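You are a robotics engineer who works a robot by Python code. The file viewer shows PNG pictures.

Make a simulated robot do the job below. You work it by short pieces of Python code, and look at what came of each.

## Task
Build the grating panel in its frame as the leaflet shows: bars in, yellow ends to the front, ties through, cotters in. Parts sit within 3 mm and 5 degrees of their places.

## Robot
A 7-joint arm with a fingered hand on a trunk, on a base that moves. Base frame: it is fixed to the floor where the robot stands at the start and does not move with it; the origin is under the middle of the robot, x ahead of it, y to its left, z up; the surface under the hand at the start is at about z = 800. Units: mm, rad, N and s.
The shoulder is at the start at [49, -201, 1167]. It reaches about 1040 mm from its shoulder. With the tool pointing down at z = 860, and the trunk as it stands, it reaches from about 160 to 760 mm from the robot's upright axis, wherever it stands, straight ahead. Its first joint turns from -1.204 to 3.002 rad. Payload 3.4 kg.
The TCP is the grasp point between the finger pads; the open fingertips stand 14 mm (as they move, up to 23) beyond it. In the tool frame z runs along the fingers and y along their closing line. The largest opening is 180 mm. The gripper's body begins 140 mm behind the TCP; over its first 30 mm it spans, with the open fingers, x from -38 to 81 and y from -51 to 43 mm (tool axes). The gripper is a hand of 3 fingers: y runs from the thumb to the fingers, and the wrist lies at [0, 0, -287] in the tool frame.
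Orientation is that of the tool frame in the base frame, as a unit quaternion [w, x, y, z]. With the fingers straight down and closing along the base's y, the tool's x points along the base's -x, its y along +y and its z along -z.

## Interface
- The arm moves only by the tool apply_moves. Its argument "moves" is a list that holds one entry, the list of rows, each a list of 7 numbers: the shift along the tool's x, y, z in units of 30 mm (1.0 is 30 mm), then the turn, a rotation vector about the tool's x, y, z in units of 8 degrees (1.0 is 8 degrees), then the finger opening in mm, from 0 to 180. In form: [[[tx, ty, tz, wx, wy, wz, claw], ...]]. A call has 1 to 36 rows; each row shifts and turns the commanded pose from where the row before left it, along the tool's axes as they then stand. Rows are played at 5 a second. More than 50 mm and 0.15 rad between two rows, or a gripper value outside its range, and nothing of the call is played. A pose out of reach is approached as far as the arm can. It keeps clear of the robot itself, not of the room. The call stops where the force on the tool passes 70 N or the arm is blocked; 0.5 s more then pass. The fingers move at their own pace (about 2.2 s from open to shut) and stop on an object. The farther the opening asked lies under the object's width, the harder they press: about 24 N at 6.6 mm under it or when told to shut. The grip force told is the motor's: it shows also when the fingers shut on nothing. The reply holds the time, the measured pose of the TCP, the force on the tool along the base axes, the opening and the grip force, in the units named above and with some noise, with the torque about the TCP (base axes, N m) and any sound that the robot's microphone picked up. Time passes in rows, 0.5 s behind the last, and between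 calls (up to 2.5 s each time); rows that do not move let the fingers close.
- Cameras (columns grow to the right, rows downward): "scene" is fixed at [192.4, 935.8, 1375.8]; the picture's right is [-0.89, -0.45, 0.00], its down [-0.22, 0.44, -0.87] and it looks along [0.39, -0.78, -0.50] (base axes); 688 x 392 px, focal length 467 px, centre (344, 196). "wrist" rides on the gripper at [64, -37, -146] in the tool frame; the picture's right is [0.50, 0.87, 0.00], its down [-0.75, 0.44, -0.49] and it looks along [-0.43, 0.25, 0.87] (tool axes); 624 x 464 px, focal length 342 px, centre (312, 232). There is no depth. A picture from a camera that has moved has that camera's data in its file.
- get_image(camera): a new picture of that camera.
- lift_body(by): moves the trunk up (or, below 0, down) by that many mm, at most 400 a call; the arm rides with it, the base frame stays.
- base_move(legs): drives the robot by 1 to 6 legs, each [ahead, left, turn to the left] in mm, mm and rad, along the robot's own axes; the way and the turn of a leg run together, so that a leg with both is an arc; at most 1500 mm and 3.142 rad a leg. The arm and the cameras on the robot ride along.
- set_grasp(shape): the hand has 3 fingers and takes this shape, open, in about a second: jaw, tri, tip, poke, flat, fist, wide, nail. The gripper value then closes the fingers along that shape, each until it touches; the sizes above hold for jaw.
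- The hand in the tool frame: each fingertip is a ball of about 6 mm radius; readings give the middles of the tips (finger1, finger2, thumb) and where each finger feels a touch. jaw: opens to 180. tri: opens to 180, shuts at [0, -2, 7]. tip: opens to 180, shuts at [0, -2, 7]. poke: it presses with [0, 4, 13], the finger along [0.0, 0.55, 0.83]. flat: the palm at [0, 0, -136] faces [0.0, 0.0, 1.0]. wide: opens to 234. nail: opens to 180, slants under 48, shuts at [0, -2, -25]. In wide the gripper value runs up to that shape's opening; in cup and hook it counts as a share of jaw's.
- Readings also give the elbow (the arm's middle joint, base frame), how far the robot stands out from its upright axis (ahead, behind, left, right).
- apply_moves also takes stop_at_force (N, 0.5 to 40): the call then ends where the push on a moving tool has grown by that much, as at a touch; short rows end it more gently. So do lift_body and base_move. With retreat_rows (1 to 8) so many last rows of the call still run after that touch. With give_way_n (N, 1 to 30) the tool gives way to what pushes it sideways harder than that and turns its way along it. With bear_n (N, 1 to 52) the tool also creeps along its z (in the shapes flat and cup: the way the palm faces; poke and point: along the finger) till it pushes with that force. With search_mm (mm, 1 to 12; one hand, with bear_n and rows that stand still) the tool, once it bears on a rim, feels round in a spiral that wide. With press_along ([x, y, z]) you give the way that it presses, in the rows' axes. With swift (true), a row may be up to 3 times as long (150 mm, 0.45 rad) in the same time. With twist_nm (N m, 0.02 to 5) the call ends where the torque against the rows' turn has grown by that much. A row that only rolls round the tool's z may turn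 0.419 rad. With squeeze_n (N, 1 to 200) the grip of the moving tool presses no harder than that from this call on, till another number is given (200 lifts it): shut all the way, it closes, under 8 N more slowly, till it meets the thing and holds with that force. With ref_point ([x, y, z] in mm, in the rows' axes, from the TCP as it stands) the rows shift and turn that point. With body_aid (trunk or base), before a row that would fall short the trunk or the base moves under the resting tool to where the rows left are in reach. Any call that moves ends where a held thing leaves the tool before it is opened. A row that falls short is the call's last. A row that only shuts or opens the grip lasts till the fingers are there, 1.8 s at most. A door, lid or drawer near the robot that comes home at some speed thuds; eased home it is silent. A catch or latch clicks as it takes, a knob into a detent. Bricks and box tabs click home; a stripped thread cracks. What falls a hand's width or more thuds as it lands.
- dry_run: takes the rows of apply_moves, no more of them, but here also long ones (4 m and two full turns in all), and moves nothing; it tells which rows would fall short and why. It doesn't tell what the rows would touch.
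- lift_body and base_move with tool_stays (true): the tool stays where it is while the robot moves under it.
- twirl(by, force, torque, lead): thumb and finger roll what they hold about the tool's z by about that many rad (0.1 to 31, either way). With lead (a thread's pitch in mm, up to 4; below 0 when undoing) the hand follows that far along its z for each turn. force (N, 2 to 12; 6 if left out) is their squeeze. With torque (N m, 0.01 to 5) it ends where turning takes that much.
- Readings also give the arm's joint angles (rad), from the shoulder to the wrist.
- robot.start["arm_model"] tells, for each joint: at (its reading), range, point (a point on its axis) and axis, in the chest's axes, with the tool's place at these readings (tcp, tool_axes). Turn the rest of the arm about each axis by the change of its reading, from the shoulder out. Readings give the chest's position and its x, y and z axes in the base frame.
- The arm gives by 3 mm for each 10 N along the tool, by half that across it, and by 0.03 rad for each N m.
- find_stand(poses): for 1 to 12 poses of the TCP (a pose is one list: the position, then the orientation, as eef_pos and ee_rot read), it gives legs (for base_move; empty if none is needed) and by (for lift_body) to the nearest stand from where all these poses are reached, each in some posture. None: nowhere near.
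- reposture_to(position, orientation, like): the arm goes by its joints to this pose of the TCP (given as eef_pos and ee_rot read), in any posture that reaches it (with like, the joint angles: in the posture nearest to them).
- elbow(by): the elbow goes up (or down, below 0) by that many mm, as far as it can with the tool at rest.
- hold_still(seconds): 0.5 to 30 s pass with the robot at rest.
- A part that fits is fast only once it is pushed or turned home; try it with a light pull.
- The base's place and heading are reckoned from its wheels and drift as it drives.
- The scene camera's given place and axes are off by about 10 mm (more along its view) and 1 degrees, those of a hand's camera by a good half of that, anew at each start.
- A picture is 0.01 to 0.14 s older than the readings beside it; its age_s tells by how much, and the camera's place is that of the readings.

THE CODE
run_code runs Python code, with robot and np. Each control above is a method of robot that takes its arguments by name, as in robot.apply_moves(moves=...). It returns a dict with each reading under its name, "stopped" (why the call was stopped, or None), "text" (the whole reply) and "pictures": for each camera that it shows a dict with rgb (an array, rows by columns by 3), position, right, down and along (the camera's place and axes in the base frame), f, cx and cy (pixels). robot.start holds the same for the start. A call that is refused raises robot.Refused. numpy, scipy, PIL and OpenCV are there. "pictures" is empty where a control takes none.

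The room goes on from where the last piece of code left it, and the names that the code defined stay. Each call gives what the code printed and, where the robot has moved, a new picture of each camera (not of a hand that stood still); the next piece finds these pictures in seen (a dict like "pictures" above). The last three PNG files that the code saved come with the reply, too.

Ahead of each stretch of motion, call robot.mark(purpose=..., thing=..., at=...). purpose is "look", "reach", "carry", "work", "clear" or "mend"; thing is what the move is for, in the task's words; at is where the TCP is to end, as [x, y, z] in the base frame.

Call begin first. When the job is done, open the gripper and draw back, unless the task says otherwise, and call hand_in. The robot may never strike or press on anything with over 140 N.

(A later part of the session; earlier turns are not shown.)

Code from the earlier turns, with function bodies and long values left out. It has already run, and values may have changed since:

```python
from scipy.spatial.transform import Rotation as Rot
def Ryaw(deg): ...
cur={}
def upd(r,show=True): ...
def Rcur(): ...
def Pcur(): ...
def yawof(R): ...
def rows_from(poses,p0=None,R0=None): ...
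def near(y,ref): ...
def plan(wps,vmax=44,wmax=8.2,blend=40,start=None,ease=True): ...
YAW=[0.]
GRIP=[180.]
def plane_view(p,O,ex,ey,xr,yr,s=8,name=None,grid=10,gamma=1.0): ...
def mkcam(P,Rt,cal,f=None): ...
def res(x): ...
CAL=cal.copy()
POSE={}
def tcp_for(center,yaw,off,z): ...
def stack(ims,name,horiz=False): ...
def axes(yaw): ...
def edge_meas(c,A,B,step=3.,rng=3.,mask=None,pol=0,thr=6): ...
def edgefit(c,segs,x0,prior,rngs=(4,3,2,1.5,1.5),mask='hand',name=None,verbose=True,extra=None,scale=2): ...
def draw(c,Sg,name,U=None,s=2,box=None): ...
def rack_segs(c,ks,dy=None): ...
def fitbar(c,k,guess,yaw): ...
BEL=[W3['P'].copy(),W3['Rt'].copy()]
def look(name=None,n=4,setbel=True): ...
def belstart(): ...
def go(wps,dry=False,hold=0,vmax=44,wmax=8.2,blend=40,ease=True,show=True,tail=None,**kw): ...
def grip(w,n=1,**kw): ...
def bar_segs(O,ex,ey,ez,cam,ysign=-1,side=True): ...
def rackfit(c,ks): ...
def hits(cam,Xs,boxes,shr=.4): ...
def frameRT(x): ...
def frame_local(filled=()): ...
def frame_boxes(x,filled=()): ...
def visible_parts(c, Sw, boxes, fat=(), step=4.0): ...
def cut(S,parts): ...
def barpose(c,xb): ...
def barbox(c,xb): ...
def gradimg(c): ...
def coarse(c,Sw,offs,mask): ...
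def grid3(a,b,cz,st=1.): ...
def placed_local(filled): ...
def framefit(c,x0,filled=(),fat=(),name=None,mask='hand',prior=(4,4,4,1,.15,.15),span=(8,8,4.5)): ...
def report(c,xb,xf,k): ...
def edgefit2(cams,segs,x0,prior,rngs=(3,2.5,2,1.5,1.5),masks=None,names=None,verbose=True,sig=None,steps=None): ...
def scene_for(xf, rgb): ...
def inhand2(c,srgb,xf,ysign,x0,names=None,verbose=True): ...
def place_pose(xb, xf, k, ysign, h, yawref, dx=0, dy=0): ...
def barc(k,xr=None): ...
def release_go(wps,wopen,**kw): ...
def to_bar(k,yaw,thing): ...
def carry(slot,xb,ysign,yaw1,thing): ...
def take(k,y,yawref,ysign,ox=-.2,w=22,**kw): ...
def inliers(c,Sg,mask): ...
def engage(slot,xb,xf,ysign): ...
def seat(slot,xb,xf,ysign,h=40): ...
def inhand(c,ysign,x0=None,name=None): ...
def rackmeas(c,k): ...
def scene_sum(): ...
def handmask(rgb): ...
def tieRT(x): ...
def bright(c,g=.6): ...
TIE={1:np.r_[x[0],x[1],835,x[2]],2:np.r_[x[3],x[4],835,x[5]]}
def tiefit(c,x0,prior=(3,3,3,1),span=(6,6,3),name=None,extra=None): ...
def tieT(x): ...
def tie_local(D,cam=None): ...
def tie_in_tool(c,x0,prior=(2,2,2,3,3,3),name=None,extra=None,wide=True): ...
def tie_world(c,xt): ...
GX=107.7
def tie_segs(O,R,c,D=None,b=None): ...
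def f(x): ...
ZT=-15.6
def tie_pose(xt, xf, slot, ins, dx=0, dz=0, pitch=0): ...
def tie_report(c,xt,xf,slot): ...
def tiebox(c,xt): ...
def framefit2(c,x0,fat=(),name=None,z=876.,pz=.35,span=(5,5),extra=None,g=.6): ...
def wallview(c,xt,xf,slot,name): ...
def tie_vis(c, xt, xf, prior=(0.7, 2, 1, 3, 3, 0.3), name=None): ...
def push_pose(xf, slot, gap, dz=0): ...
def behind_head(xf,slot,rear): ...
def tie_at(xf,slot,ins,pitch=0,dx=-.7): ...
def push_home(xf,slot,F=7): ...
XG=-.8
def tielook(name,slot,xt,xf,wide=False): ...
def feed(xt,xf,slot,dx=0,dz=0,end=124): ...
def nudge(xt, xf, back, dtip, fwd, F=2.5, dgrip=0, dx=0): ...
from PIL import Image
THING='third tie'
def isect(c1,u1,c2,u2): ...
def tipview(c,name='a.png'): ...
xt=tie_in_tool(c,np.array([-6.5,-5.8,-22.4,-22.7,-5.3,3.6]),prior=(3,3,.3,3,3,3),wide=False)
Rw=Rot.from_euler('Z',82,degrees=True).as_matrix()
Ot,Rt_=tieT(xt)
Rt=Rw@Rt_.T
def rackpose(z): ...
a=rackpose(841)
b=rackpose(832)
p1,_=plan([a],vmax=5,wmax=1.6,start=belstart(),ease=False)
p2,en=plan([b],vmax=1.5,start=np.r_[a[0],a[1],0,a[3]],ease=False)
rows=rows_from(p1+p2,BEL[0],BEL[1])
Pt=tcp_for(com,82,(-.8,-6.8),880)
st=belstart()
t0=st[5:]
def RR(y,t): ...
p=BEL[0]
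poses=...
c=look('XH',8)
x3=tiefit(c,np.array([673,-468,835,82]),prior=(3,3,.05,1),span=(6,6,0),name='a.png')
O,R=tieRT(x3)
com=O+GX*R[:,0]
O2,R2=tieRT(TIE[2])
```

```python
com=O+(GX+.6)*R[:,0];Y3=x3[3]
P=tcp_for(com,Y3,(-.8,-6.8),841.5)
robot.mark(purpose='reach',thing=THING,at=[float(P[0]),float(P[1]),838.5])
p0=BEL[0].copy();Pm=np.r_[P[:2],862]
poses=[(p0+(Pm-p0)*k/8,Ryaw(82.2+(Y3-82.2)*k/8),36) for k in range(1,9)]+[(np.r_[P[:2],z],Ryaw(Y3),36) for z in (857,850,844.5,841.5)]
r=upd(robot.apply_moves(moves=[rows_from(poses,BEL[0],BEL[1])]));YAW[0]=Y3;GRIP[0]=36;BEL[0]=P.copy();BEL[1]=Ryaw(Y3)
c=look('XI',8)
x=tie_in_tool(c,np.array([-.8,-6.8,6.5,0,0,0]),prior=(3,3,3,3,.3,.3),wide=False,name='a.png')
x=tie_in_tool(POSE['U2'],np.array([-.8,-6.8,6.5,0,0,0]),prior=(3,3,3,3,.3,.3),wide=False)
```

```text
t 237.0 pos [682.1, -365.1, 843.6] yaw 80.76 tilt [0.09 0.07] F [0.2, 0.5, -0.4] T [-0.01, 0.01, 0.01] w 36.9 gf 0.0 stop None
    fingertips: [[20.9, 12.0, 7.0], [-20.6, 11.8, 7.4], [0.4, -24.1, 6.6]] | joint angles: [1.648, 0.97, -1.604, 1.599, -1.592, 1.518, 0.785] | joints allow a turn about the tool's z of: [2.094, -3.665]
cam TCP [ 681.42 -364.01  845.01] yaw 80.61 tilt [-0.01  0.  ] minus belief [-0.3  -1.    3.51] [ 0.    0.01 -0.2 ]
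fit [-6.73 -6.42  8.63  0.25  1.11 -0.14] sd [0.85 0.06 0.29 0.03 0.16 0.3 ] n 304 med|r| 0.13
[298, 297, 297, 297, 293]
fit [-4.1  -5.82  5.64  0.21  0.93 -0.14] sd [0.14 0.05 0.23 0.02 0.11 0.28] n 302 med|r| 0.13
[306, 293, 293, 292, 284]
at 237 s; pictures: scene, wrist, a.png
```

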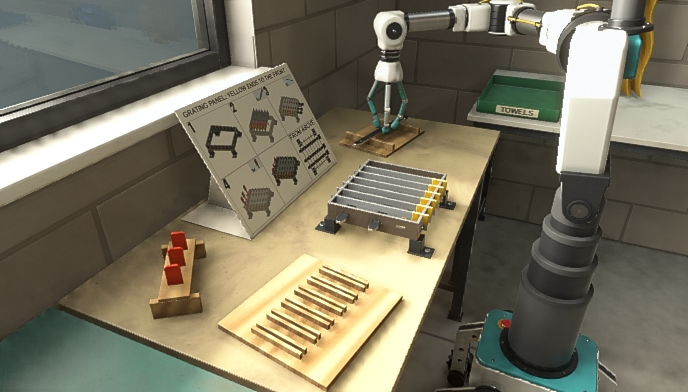

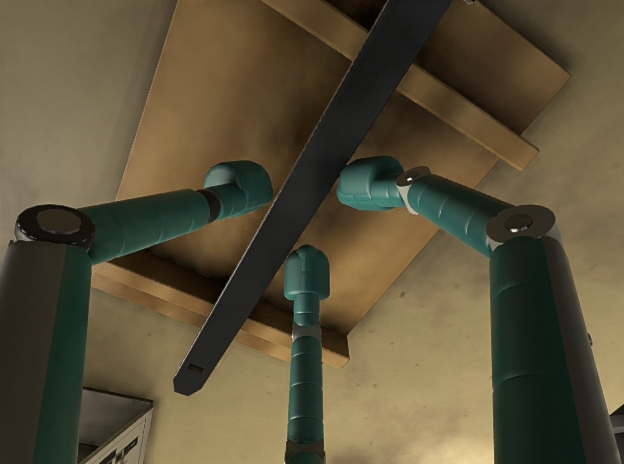

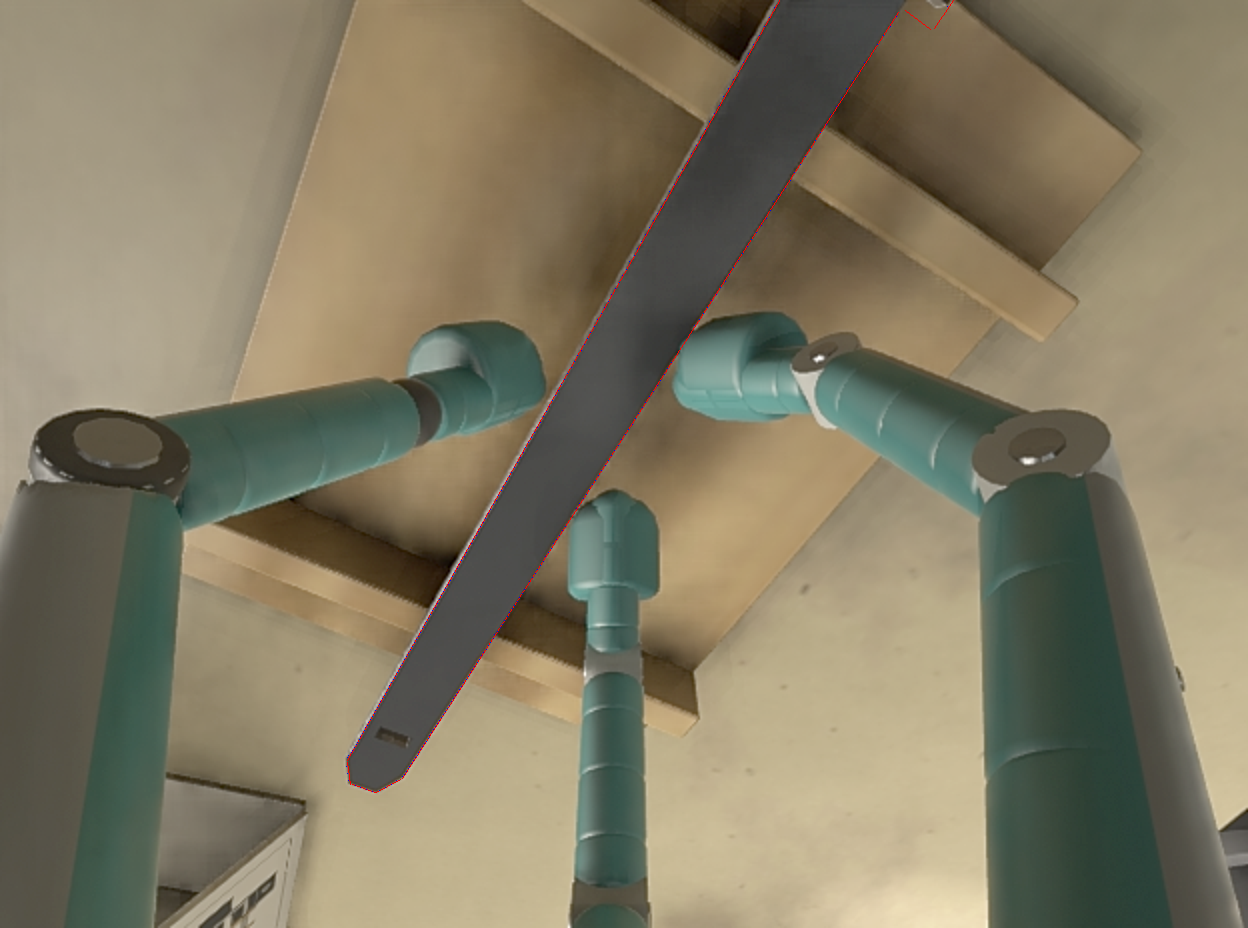

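```python
ims=[]
for k,z in (('XI',8.7),('U2',5.7),('U3',3.4)):
    cc=mkcam(np.zeros(3),np.eye(3),CAL);cc['rgb']=POSE[k]['rgb']
    ims.append(np.array(plane_view(cc,np.array([0,0,z]),np.array([1.,0,0]),np.array([0,1.,0]),(85,125),(-20,25),11,None,grid=5,gamma=.6)))
Image.fromarray(np.hstack(ims)).save('a.png')
```

```text
at 237 s; pictures: a.png
```

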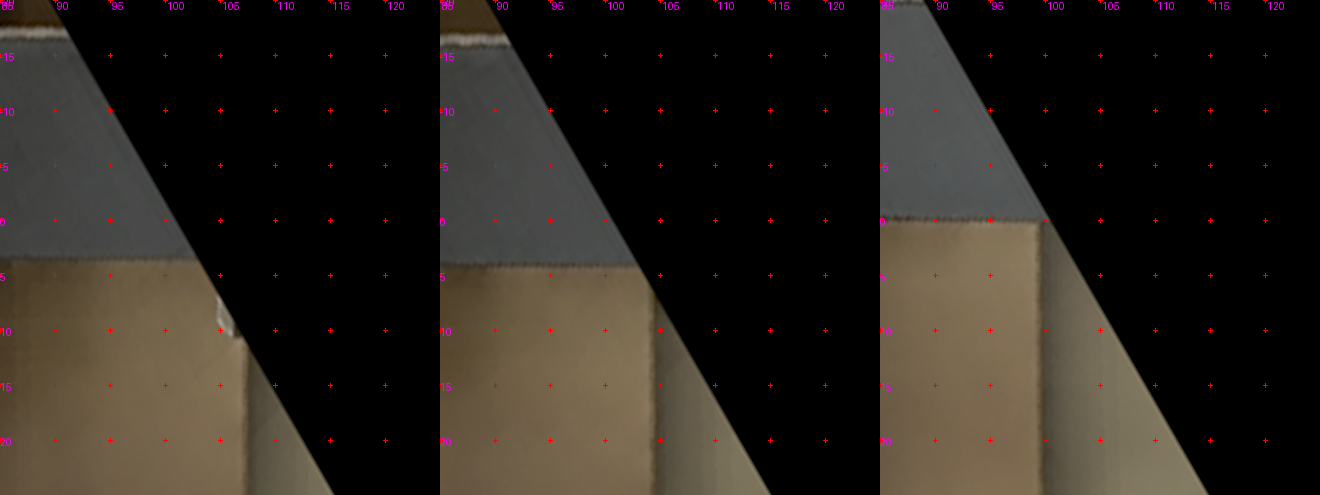

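```python
P=BEL[0]+BEL[1]@[-2.0,0.3,5.6]
r=go([(P,Y3,36,(0,0,0))],vmax=3,ease=False,tail=[[0,0,0,0,0,0,36]]+[[0,0,0,0,0,0,0]]*8,squeeze_n=15)
c=look('XJ',8)
x=tie_in_tool(c,np.array([-.8,-9,3.3,0,0,0]),prior=(3,3,3,3,.3,.3),wide=False,name='a.png')
```

```text
t 240.3 pos [681.9, -362.5, 837.8] yaw 80.76 tilt [0.09 0.07] F [0.1, 0.3, -0.7] T [0.0, -0.01, -0.03] w 20.7 gf 15.1 stop None
    mean force: [-0.26, -0.24, -0.06] | fingertips: [[1.4, 5.2, 6.2], [-6.7, 5.9, 5.0], [-0.2, -21.1, 7.6]] | touch: [[-0.4, 3.4, 6.8], -, [0.0, -17.5, 6.6]] | joint angles: [1.663, 0.967, -1.639, 1.597, -1.585, 1.496, 0.789] | joints allow a turn about the tool's z of: [2.094, -3.665]
cam TCP [ 682.15 -362.05  837.93] yaw 80.77 tilt [-0.01 -0.06] minus belief [ 0.7  -0.06 -1.48] [-0.06  0.01 -0.05]
fit [-3.68 -8.67  1.39 -1.91  0.71 -0.49] sd [0.15 0.05 0.22 0.02 0.1  0.28] n 285 med|r| 0.16
[283, 280, 278, 278, 277]
at 240 s; pictures: scene, wrist, a.png
```

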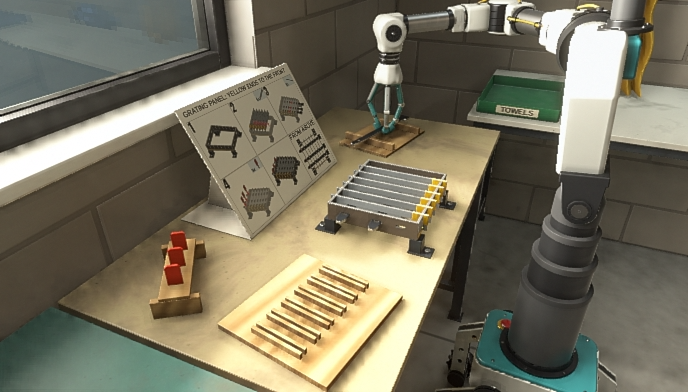

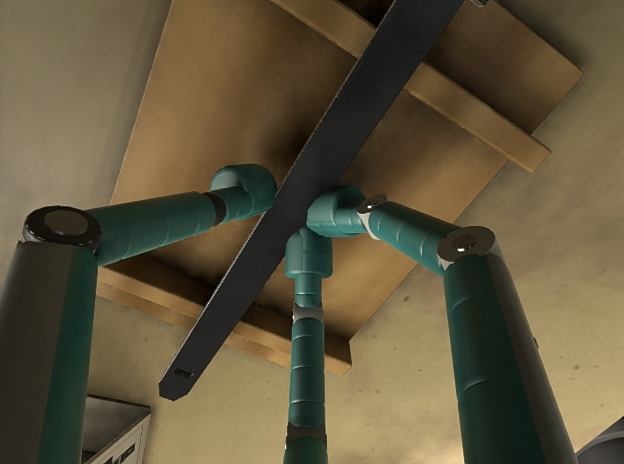

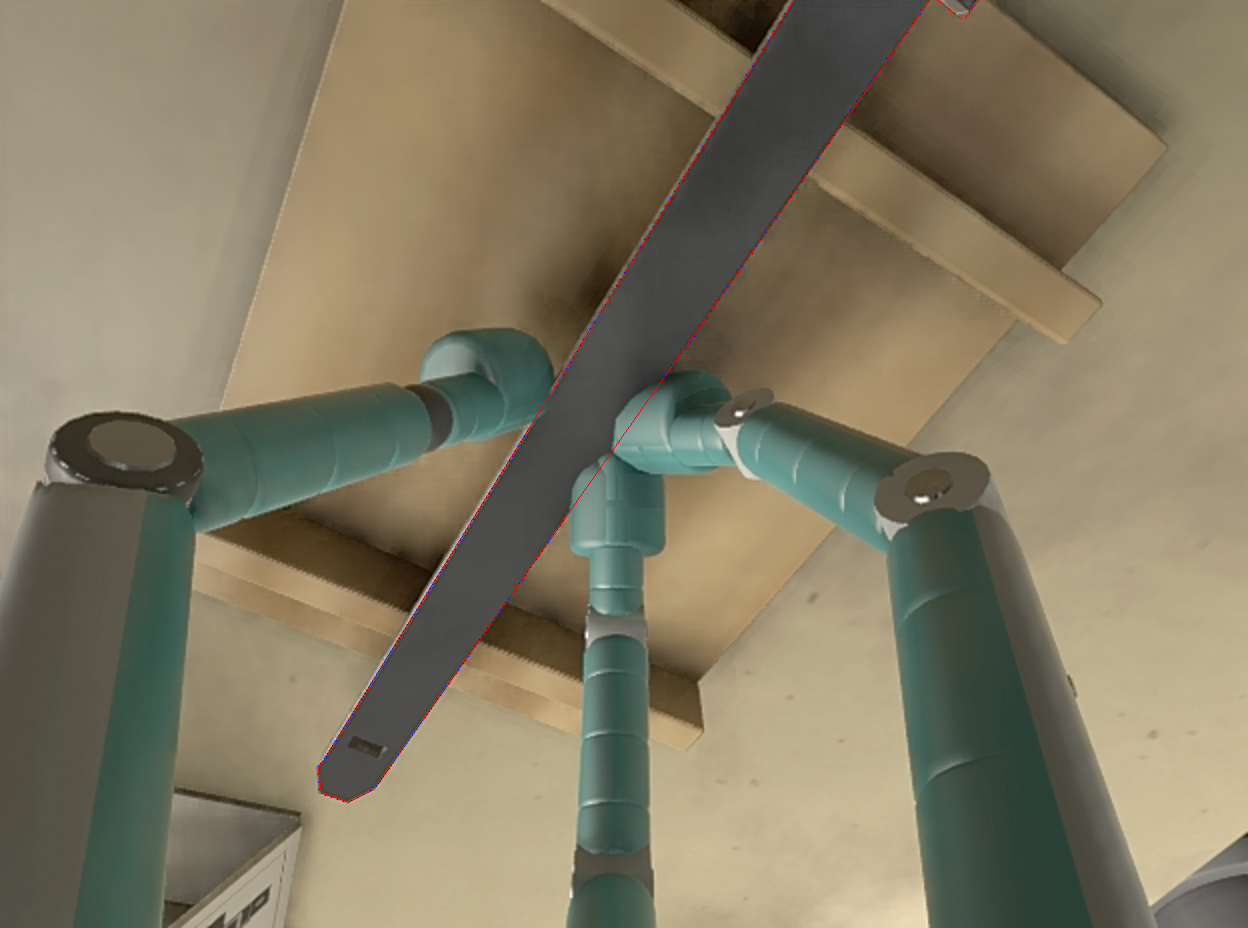

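```python
xf=np.array([502.5,69.5,875.9,2.25,0,0]);xt=np.array([XG,-9,2.5,-1.9,0,0])
pre=tie_pose(xt,xf[:4],0,-25);print(pre)
robot.mark(purpose='carry',thing=THING,at=[float(v) for v in pre[0]])
P=BEL[0]+[-22,4,30]
r=go([(BEL[0]+[0,0,24],Y3,0,(0,0,0)),(P,Y3+1,0,(0,0,0))],vmax=9,blend=14)
c=look('XK',8)
xt=tie_in_tool(c,xt,prior=(.02,2,2,3,3,.3),name='a.png');print(xt)
```

```text
(array([ 442.98, -241.05,  862.8 ]), np.float64(94.14999999999999), 0, array([ 0.,  0., -0.]))
t 242.1 pos [659.7, -356.6, 868.6] yaw 81.56 tilt [-0.07  0.09] F [0.2, 0.8, -2.6] T [-0.03, 0.06, -0.01] w 20.7 gf 14.6 stop None
    fingertips: [[1.2, 3.9, 5.8], [-6.8, 6.3, 4.7], [0.2, -22.5, 6.8]] | touch: [[0.2, 2.4, 5.8], -, [0.0, -18.1, 7.3]] | joint angles: [1.703, 1.004, -1.611, 1.684, -1.56, 1.553, 0.822] | joints allow a turn about the tool's z of: [2.094, -3.665]
cam TCP [ 659.08 -356.56  870.35] yaw 81.68 tilt [-0.07  0.18] minus belief [-1.06  1.49  2.42] [ 0.18  0.07 -0.14]
fit [-0.8  -9.14  0.61 -2.85  0.54 -0.83] sd [0.02 0.05 0.25 0.02 0.1  0.29] n 292 med|r| 0.22
[256, 256, 256, 255, 255, 255, 255, 241]
[-0.8  -9.14  0.61 -2.85  0.54 -0.83]
at 242 s; pictures: scene, wrist, a.png
```

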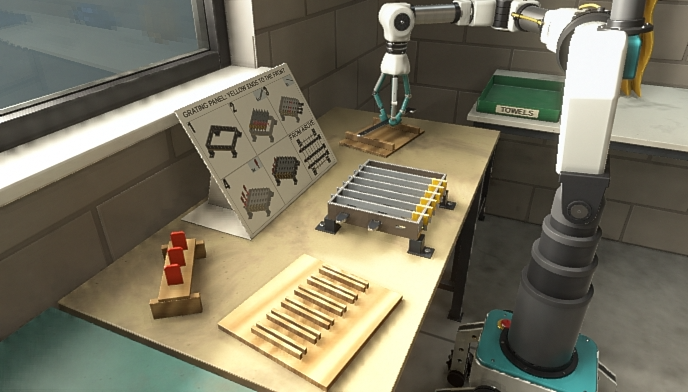

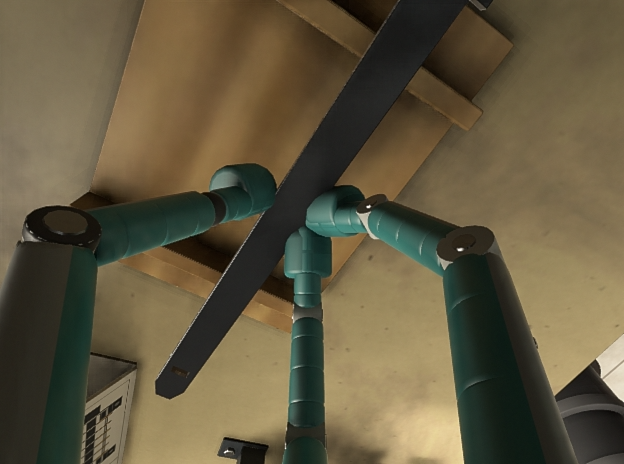

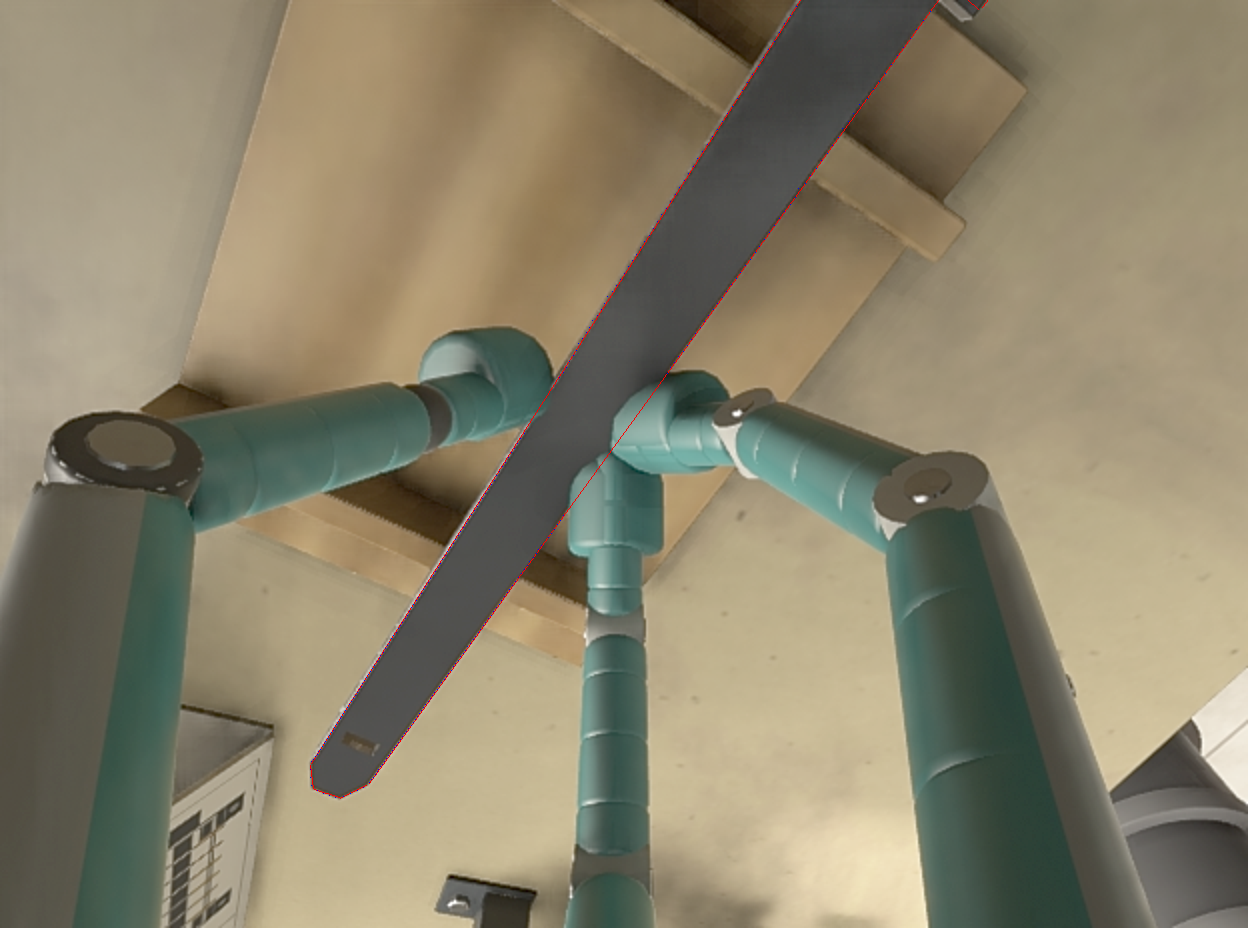

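```python
cc=mkcam(np.zeros(3),np.eye(3),CAL);cc['rgb']=c['rgb']
Ot,Rt_=tieT(xt)
a=plane_view(cc,Ot,-Rt_[:,0],Rt_[:,1],(-12,12),(-25,25),16,None,grid=2,gamma=.6)
b=plane_view(cc,Ot,Rt_[:,0],Rt_[:,1],(225,280),(-25,25),16,None,grid=5,gamma=.6)
Image.fromarray(np.hstack([a,b])).save('a.png')
for xg in (-.8,-2,-3):
    x0=xt.copy();x0[0]=xg;print(tie_in_tool(c,x0,prior=(.02,2,2,3,3,.3),wide=False))
```

```text
fit [-0.8  -9.21  0.23 -2.82  0.65 -1.63] sd [0.02 0.05 0.25 0.02 0.1  0.28] n 291 med|r| 0.20
[261, 261, 261, 261, 261]
[-0.8  -9.21  0.23 -2.82  0.65 -1.63]
fit [-2.01 -9.16  0.81 -2.82  0.68 -1.3 ] sd [0.02 0.05 0.23 0.02 0.09 0.28] n 295 med|r| 0.17
[275, 275, 275, 275, 275]
[-2.01 -9.16  0.81 -2.82  0.68 -1.3 ]
fit [-3.   -9.2   0.83 -2.78  0.87 -1.28] sd [0.02 0.05 0.24 0.02 0.09 0.28] n 292 med|r| 0.13
[279, 279, 279, 279, 279]
[-3.   -9.2   0.83 -2.78  0.87 -1.28]
at 242 s; pictures: a.png
```

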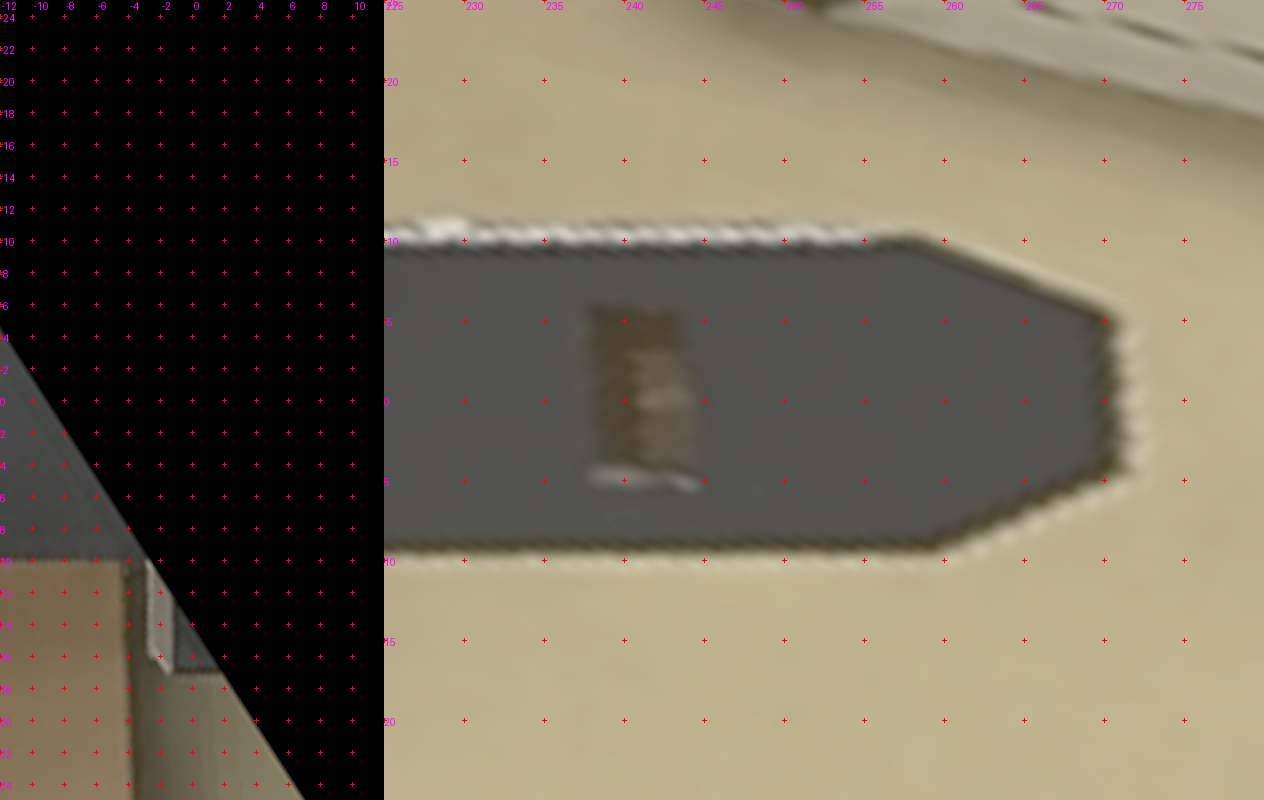

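```python
def tipfit(c,x0,z):
    x0=np.array(x0,float);x0[2]=z;x0[4]=0;x0[5]=0
    cc=mkcam(np.zeros(3),np.eye(3),CAL);cc['rgb']=bright(c)['rgb'];m=handmask(c['rgb']);m=m.copy();m[:60]=True
    return edgefit(cc,lambda x:tie_segs(*tieT(x),cc),x0,(4,2,.02,3,.02,.02),rngs=(6,4,2.5,1.5,1.5),mask=m,verbose=False)
for k,x0 in (('U2',[0,-5.8,0,.2,0,0]),('XI',[0,-6.4,0,.2,0,0]),('XJ',[0,-8.7,0,-1.9,0,0])):
    cc=POSE[k];z=(cc['P'][2]+cc['read'][0][2])/2-835
    print(k,round(z,2),tipfit(cc,x0,z),'tilt',np.degrees(cc['Rt'][2,:2]))
xfo=np.array([502.5,69.5,875.9,2.25,0,0])
x=np.array([-.8,-11,3.5,-2.3,0,0])
for k in ('U4','U5','U6','U7'):
    cc=POSE[k];x0=tie_in_tool(cc,x,prior=(.02,2,2,3,3,.3));f=framefit2(cc,xfo,fat=[tiebox(cc,x0)],span=(3,3));x=tie_vis(cc,x0,f,prior=(.02,2,1,3,3,.3));print(k);tie_report(cc,x,f,1)
```

```text
U2 6.45 [-1.23 -5.65  6.45  0.01  0.    0.  ] tilt [0.11 0.17]
XI 9.31 [-2.9  -6.25  9.31  0.02  0.01 -0.  ] tilt [-0.    0.01]
XJ 2.87 [-2.96 -8.31  2.87 -2.1   0.01  0.  ] tilt [ 0.06 -0.  ]
fit [ -0.8  -11.65   1.75  -2.71  -0.4   -0.16] sd [0.02 0.04 0.23 0.02 0.09 0.29] n 290 med|r| 0.10
[301, 301, 301, 301, 301, 301, 301, 301]
fit [502.95  69.66 876.36   2.16  -0.13   0.05] sd [0.32 0.33 0.24 0.15 0.08 0.08] n 176 med|r| 0.19
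fit [ -0.8  -11.65   1.72  -2.71  -0.39  -0.24] sd [0.02 0.04 0.23 0.02 0.09 0.29] n 290 med|r| 0.10
U4
tip [  4.93 -11.02  -2.17]  grip [  -0.27 -174.81   -0.46]  shoulder [  -3.7  -282.45    0.67]  
fit [ -0.8  -11.62   1.9   -2.74  -0.5   -0.23] sd [0.02 0.04 0.23 0.02 0.09 0.29] n 289 med|r| 0.10
[297, 297, 297, 297, 297, 297, 297, 297]
fit [502.85  68.49 875.84   2.1   -0.19   0.06] sd [0.37 0.3  0.2  0.14 0.07 0.08] n 215 med|r| 0.15
fit [ -0.8  -11.63   1.84  -2.75  -0.59  -0.27] sd [0.02 0.04 0.23 0.02 0.1  0.29] n 286 med|r| 0.10
U5
tip [ 0.18 -0.95  0.17]  grip [  -0.12 -164.83    0.48]  shoulder [  -0.32 -272.53    0.68]  
fit [ -0.8  -11.8    2.    -2.63  -0.78  -0.23] sd [0.02 0.04 0.23 0.02 0.09 0.29] n 290 med|r| 0.12
[302, 302, 302, 302, 302, 302, 302, 302]
fit [503.42  69.04 875.92   2.2   -0.18   0.03] sd [0.35 0.29 0.19 0.15 0.07 0.08] n 230 med|r| 0.18
fit [ -0.8  -11.8    1.99  -2.63  -0.79  -0.24] sd [0.02 0.04 0.23 0.02 0.12 0.29] n 283 med|r| 0.12
U6
tip [0.08 1.97 0.88]  grip [  -0.11 -161.9    -0.99]  shoulder [  -0.23 -269.59   -2.22]  
fit [ -0.8  -11.8    2.06  -2.17  -1.51  -0.18] sd [0.02 0.04 0.24 0.03 0.13 0.29] n 280 med|r| 0.10
[264, 264, 264, 264, 264, 264, 264, 264]
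fit [504.57  69.6  875.46   2.17  -0.2    0.02] sd [0.33 0.27 0.18 0.14 0.06 0.08] n 241 med|r| 0.18
fit [ -0.8  -11.8    2.05  -2.18  -1.54  -0.18] sd [0.02 0.04 0.25 0.03 0.17 0.3 ] n 277 med|r| 0.09
U7
tip [-1.64 12.52 -0.58]  grip [  -0.39 -151.35   -2.05]  shoulder [   0.43 -259.04   -3.02]
at 242 s; pictures: none, as the robot has not moved
```

```python
XG=-.5;x0=xt.copy();x0[0]=XG;xt=tie_in_tool(c,x0,prior=(.02,2,2,3,3,.3),wide=False)
pre=tie_pose(xt,xf[:4],0,-11);via=tie_pose(xt,xf[:4],0,-75,dx=22,dz=4);via2=tie_pose(xt,xf[:4],0,-35,dx=0,dz=0)
print(pre)
robot.mark(purpose='carry',thing=THING,at=[float(v) for v in pre[0]])
go([via,via2,pre],dry=True,vmax=20,blend=20)
r=go([via,via2,pre],vmax=19,blend=20,hold=1)
c,xt,xf,o=tielook('Y1',0,xt,xf,wide=True)
```

```text
fit [-0.5  -9.19  0.23 -2.84  0.59 -1.67] sd [0.02 0.05 0.25 0.02 0.1  0.28] n 292 med|r| 0.20
[259, 259, 259, 259, 259]
(array([ 442.25, -226.93,  860.79]), np.float64(95.07101015513662), 0, array([0.52, 1.7 , 0.01]))
16 rows
every row is in reach
fingertips at the last pose, as now bent (base frame): [[437.0, -231.0, 852.0], [436.0, -223.0, 853.0], [464.0, -227.0, 850.0]]
t 246.7 pos [442.2, -228.5, 857.3] yaw 95.18 tilt [-1.97  0.56] F [-0.7, -1.2, -2.4] T [-0.04, 0.03, 0.0] w 20.3 gf 14.4 stop None
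    fingertips: [[1.2, 3.9, 5.8], [-7.0, 4.5, 3.5], [0.2, -22.5, 6.8]] | touch: [[-2.1, 3.0, 5.7], -, [-0.3, -19.2, 7.2]] | joint angles: [1.655, 0.93, -1.627, 2.328, -1.592, 1.527, 1.304] | joints allow a turn about the tool's z of: [1.571, -4.189]
cam TCP [ 442.45 -229.97  856.94] yaw 95.09 tilt [-1.81  0.58] minus belief [ 0.21 -3.04 -3.85] [0.06 0.11 0.02]
fit [-0.5  -9.73  0.29 -2.56 -1.73 -1.68] sd [0.02 0.05 0.24 0.02 0.1  0.28] n 298 med|r| 0.10
[300, 300, 300, 300, 300, 300, 300, 300]
fit [503.9   68.1  875.85   2.13  -0.05   0.02] sd [0.39 0.44 0.26 0.2  0.08 0.09] n 119 med|r| 0.29
fit [-0.5  -9.73  0.3  -2.57 -1.74 -1.67] sd [0.02 0.05 0.23 0.02 0.1  0.28] n 298 med|r| 0.10
tip [ -1.09 -12.83   2.8 ]  grip [  -0.11 -176.55   -4.2 ]  shoulder [   0.54 -284.15   -8.8 ]
at 247 s; pictures: scene, wrist, a.png, b.png
```

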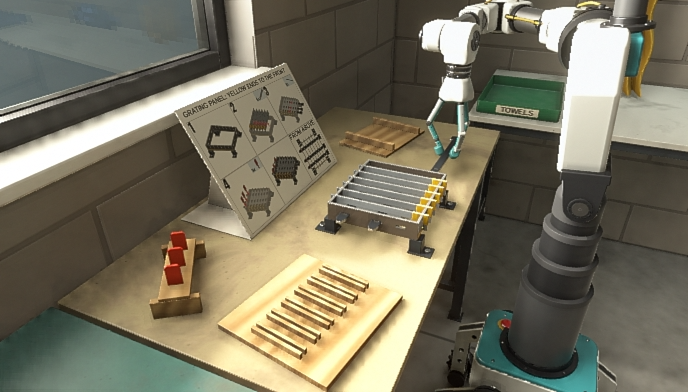

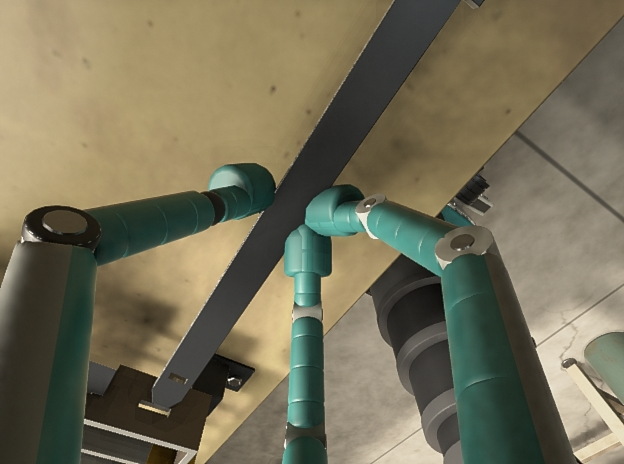

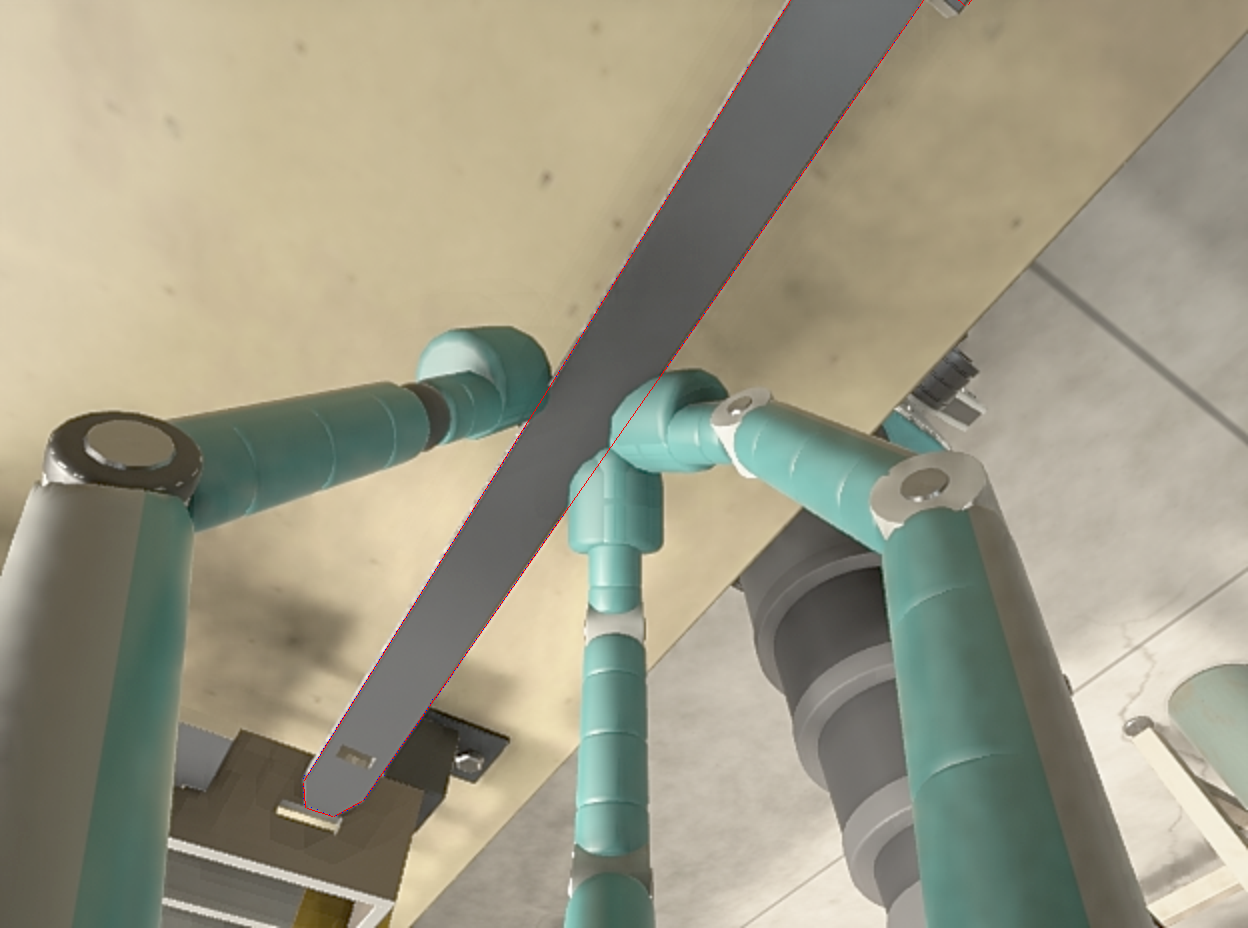

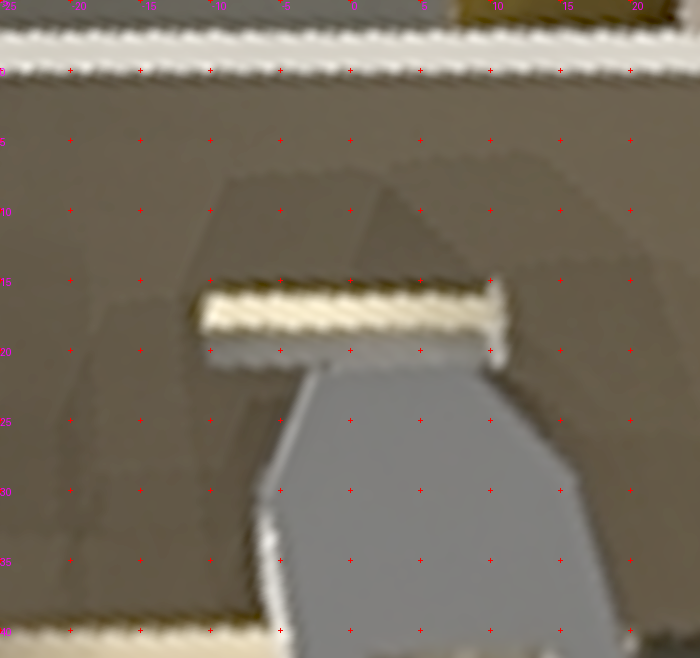

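```python
xt_prev=xt.copy();t_prev=cur['clock']
a=tie_pose(xt,xf[:4],0,-3.5,dz=-.4)
robot.mark(purpose='work',thing=THING,at=[float(v) for v in a[0]])
r=go([a],vmax=3,wmax=.8,hold=1)
c,xt,xf,o=tielook('Y2',0,xt,xf,wide=True)
print('pitch creep',xt[4]-xt_prev[4],'in',cur['clock']-t_prev)
```

```text
t 248.4 pos [442.1, -220.2, 861.4] yaw 94.97 tilt [-1.54 -1.85] F [0.4, 0.2, -1.5] T [-0.02, 0.06, 0.0] w 20.4 gf 14.9 stop None
    fingertips: [[1.2, 3.9, 5.8], [-6.2, 5.6, 4.5], [0.2, -22.5, 6.8]] | touch: [[0.5, 2.0, 6.6], -, [0.3, -19.2, 7.2]] | joint angles: [1.669, 0.852, -1.628, 2.318, -1.588, 1.571, 1.375] | joints allow a turn about the tool's z of: [1.571, -4.363]
cam TCP [ 441.76 -219.79  860.45] yaw 94.99 tilt [-1.61 -1.97] minus belief [-0.46  0.91 -0.01] [-0.16  0.02  0.24]
fit [-0.5  -9.99  0.53 -1.75 -1.26 -1.48] sd [0.02 0.05 0.24 0.02 0.1  0.28] n 294 med|r| 0.11
[293, 293, 293, 293, 293, 293, 293, 293]
fit [503.81  68.27 875.7    2.06   0.02  -0.01] sd [0.37 0.4  0.27 0.18 0.08 0.09] n 123 med|r| 0.29
fit [-0.5  -9.98  0.57 -1.75 -1.28 -1.39] sd [0.02 0.04 0.23 0.02 0.09 0.28] n 294 med|r| 0.11
tip [-2.99 -2.84 -2.2 ]  grip [   0.28 -166.67   -0.46]  shoulder [   2.44 -274.35    0.68]  
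pitch creep 0.4562166531145393 in 1.700000000000017
at 248 s; pictures: scene, wrist, a.png, b.png
```

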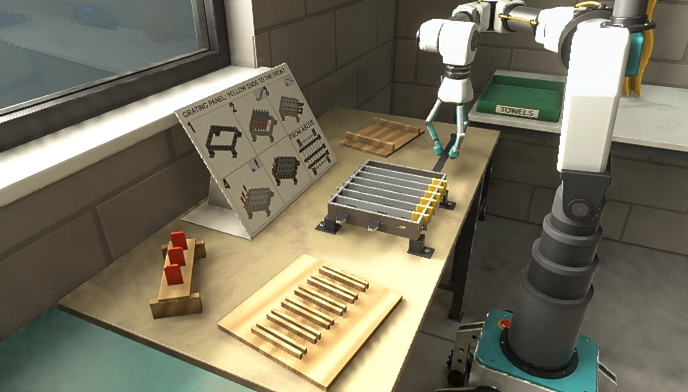

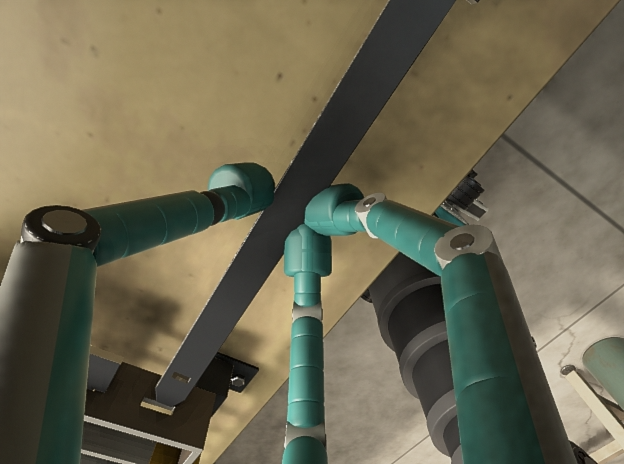

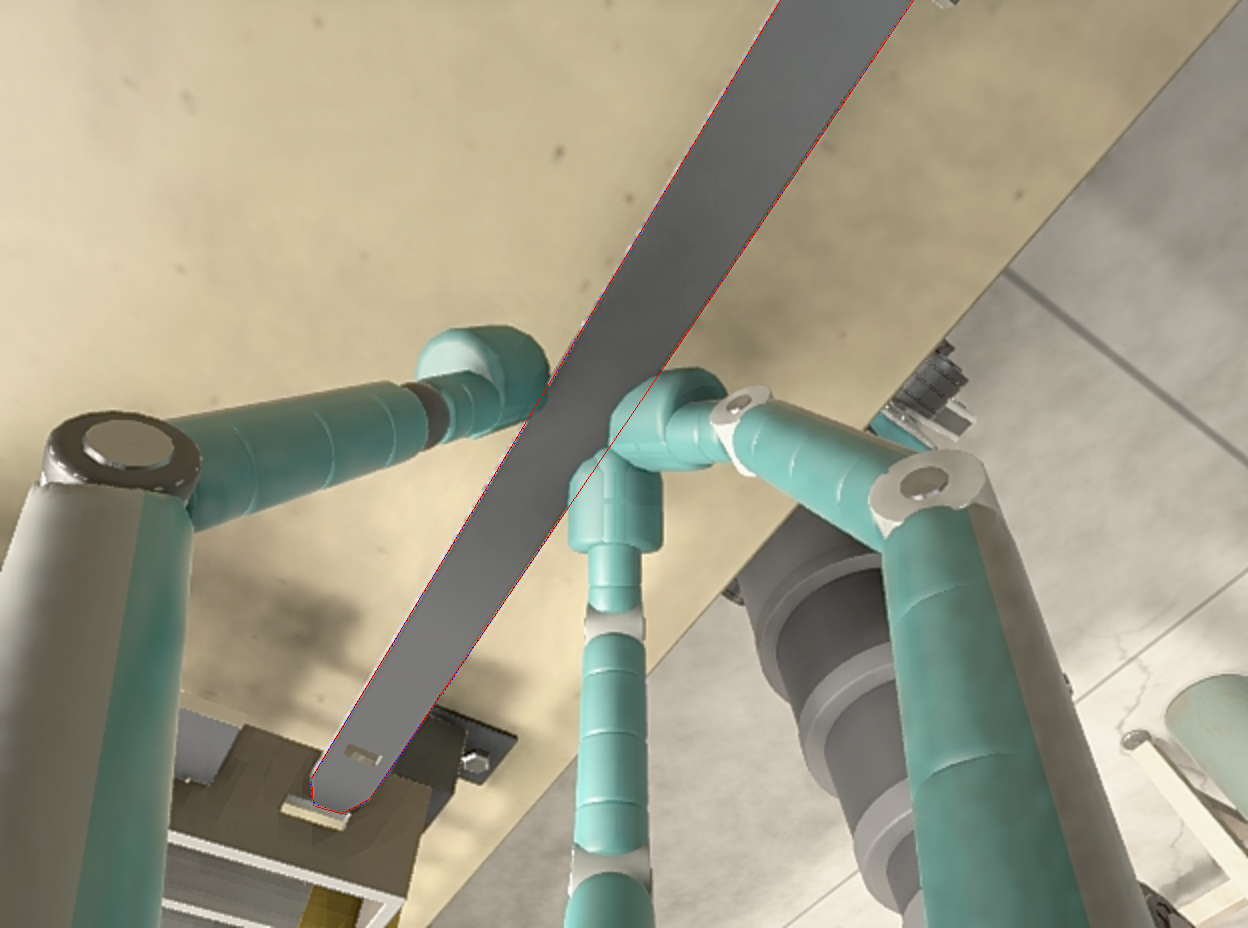

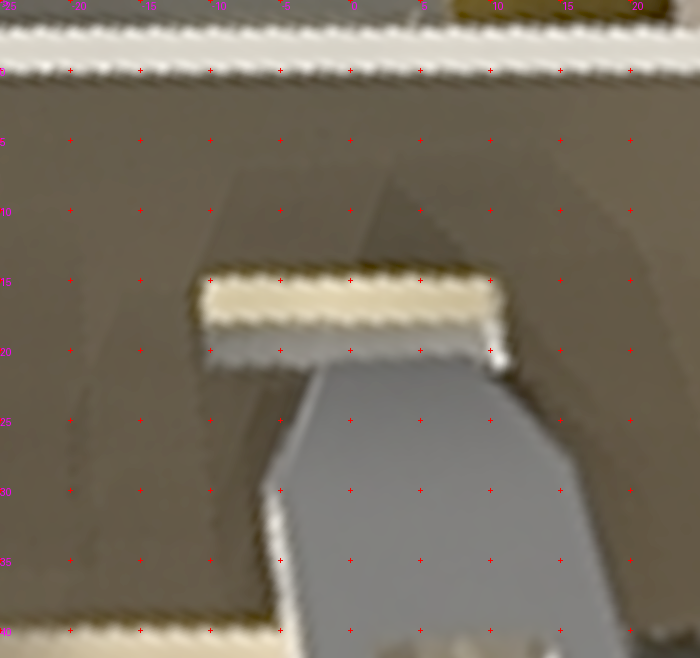

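```python
a=tie_pose(xt,xf[:4],0,-1.7,dz=.2)
r=go([a],vmax=1.0,wmax=.3,hold=1,stop_at_force=3)
c,xt,xf,o=tielook('Y3',0,xt,xf,wide=True)
```

```text
t 250.2 pos [442.2, -218.2, 861.3] yaw 93.99 tilt [-1.32 -1.59] F [0.0, -0.1, -2.7] T [-0.04, 0.03, 0.0] w 20.3 gf 15.1 stop None
    fingertips: [[0.8, 3.6, 6.9], [-6.2, 5.6, 4.5], [0.1, -23.0, 6.4]] | touch: [[0.4, 1.7, 6.2], -, [-0.2, -19.0, 7.1]] | joint angles: [1.669, 0.853, -1.625, 2.323, -1.59, 1.566, 1.396] | joints allow a turn about the tool's z of: [1.571, -4.363]
cam TCP [ 440.65 -218.13  862.37] yaw 93.98 tilt [-1.33 -1.57] minus belief [-0.76  0.39  1.25] [-0.24 -0.01  0.14]
fit [ -0.5  -10.11   0.66  -1.54  -1.7   -1.24] sd [0.02 0.04 0.23 0.02 0.09 0.28] n 295 med|r| 0.10
[303, 302, 302, 302, 302, 302, 302, 302]
fit [502.81  70.34 875.96   1.98  -0.1    0.01] sd [0.36 0.41 0.24 0.19 0.08 0.09] n 128 med|r| 0.24
fit [ -0.5  -10.1    0.69  -1.54  -1.71  -1.18] sd [0.02 0.04 0.23 0.02 0.09 0.28] n 295 med|r| 0.10
tip [-0.54 -3.42  1.4 ]  grip [   0.65 -167.29    0.54]  shoulder [   1.43 -274.99   -0.02]
at 250 s; pictures: scene, wrist, a.png, b.png
```

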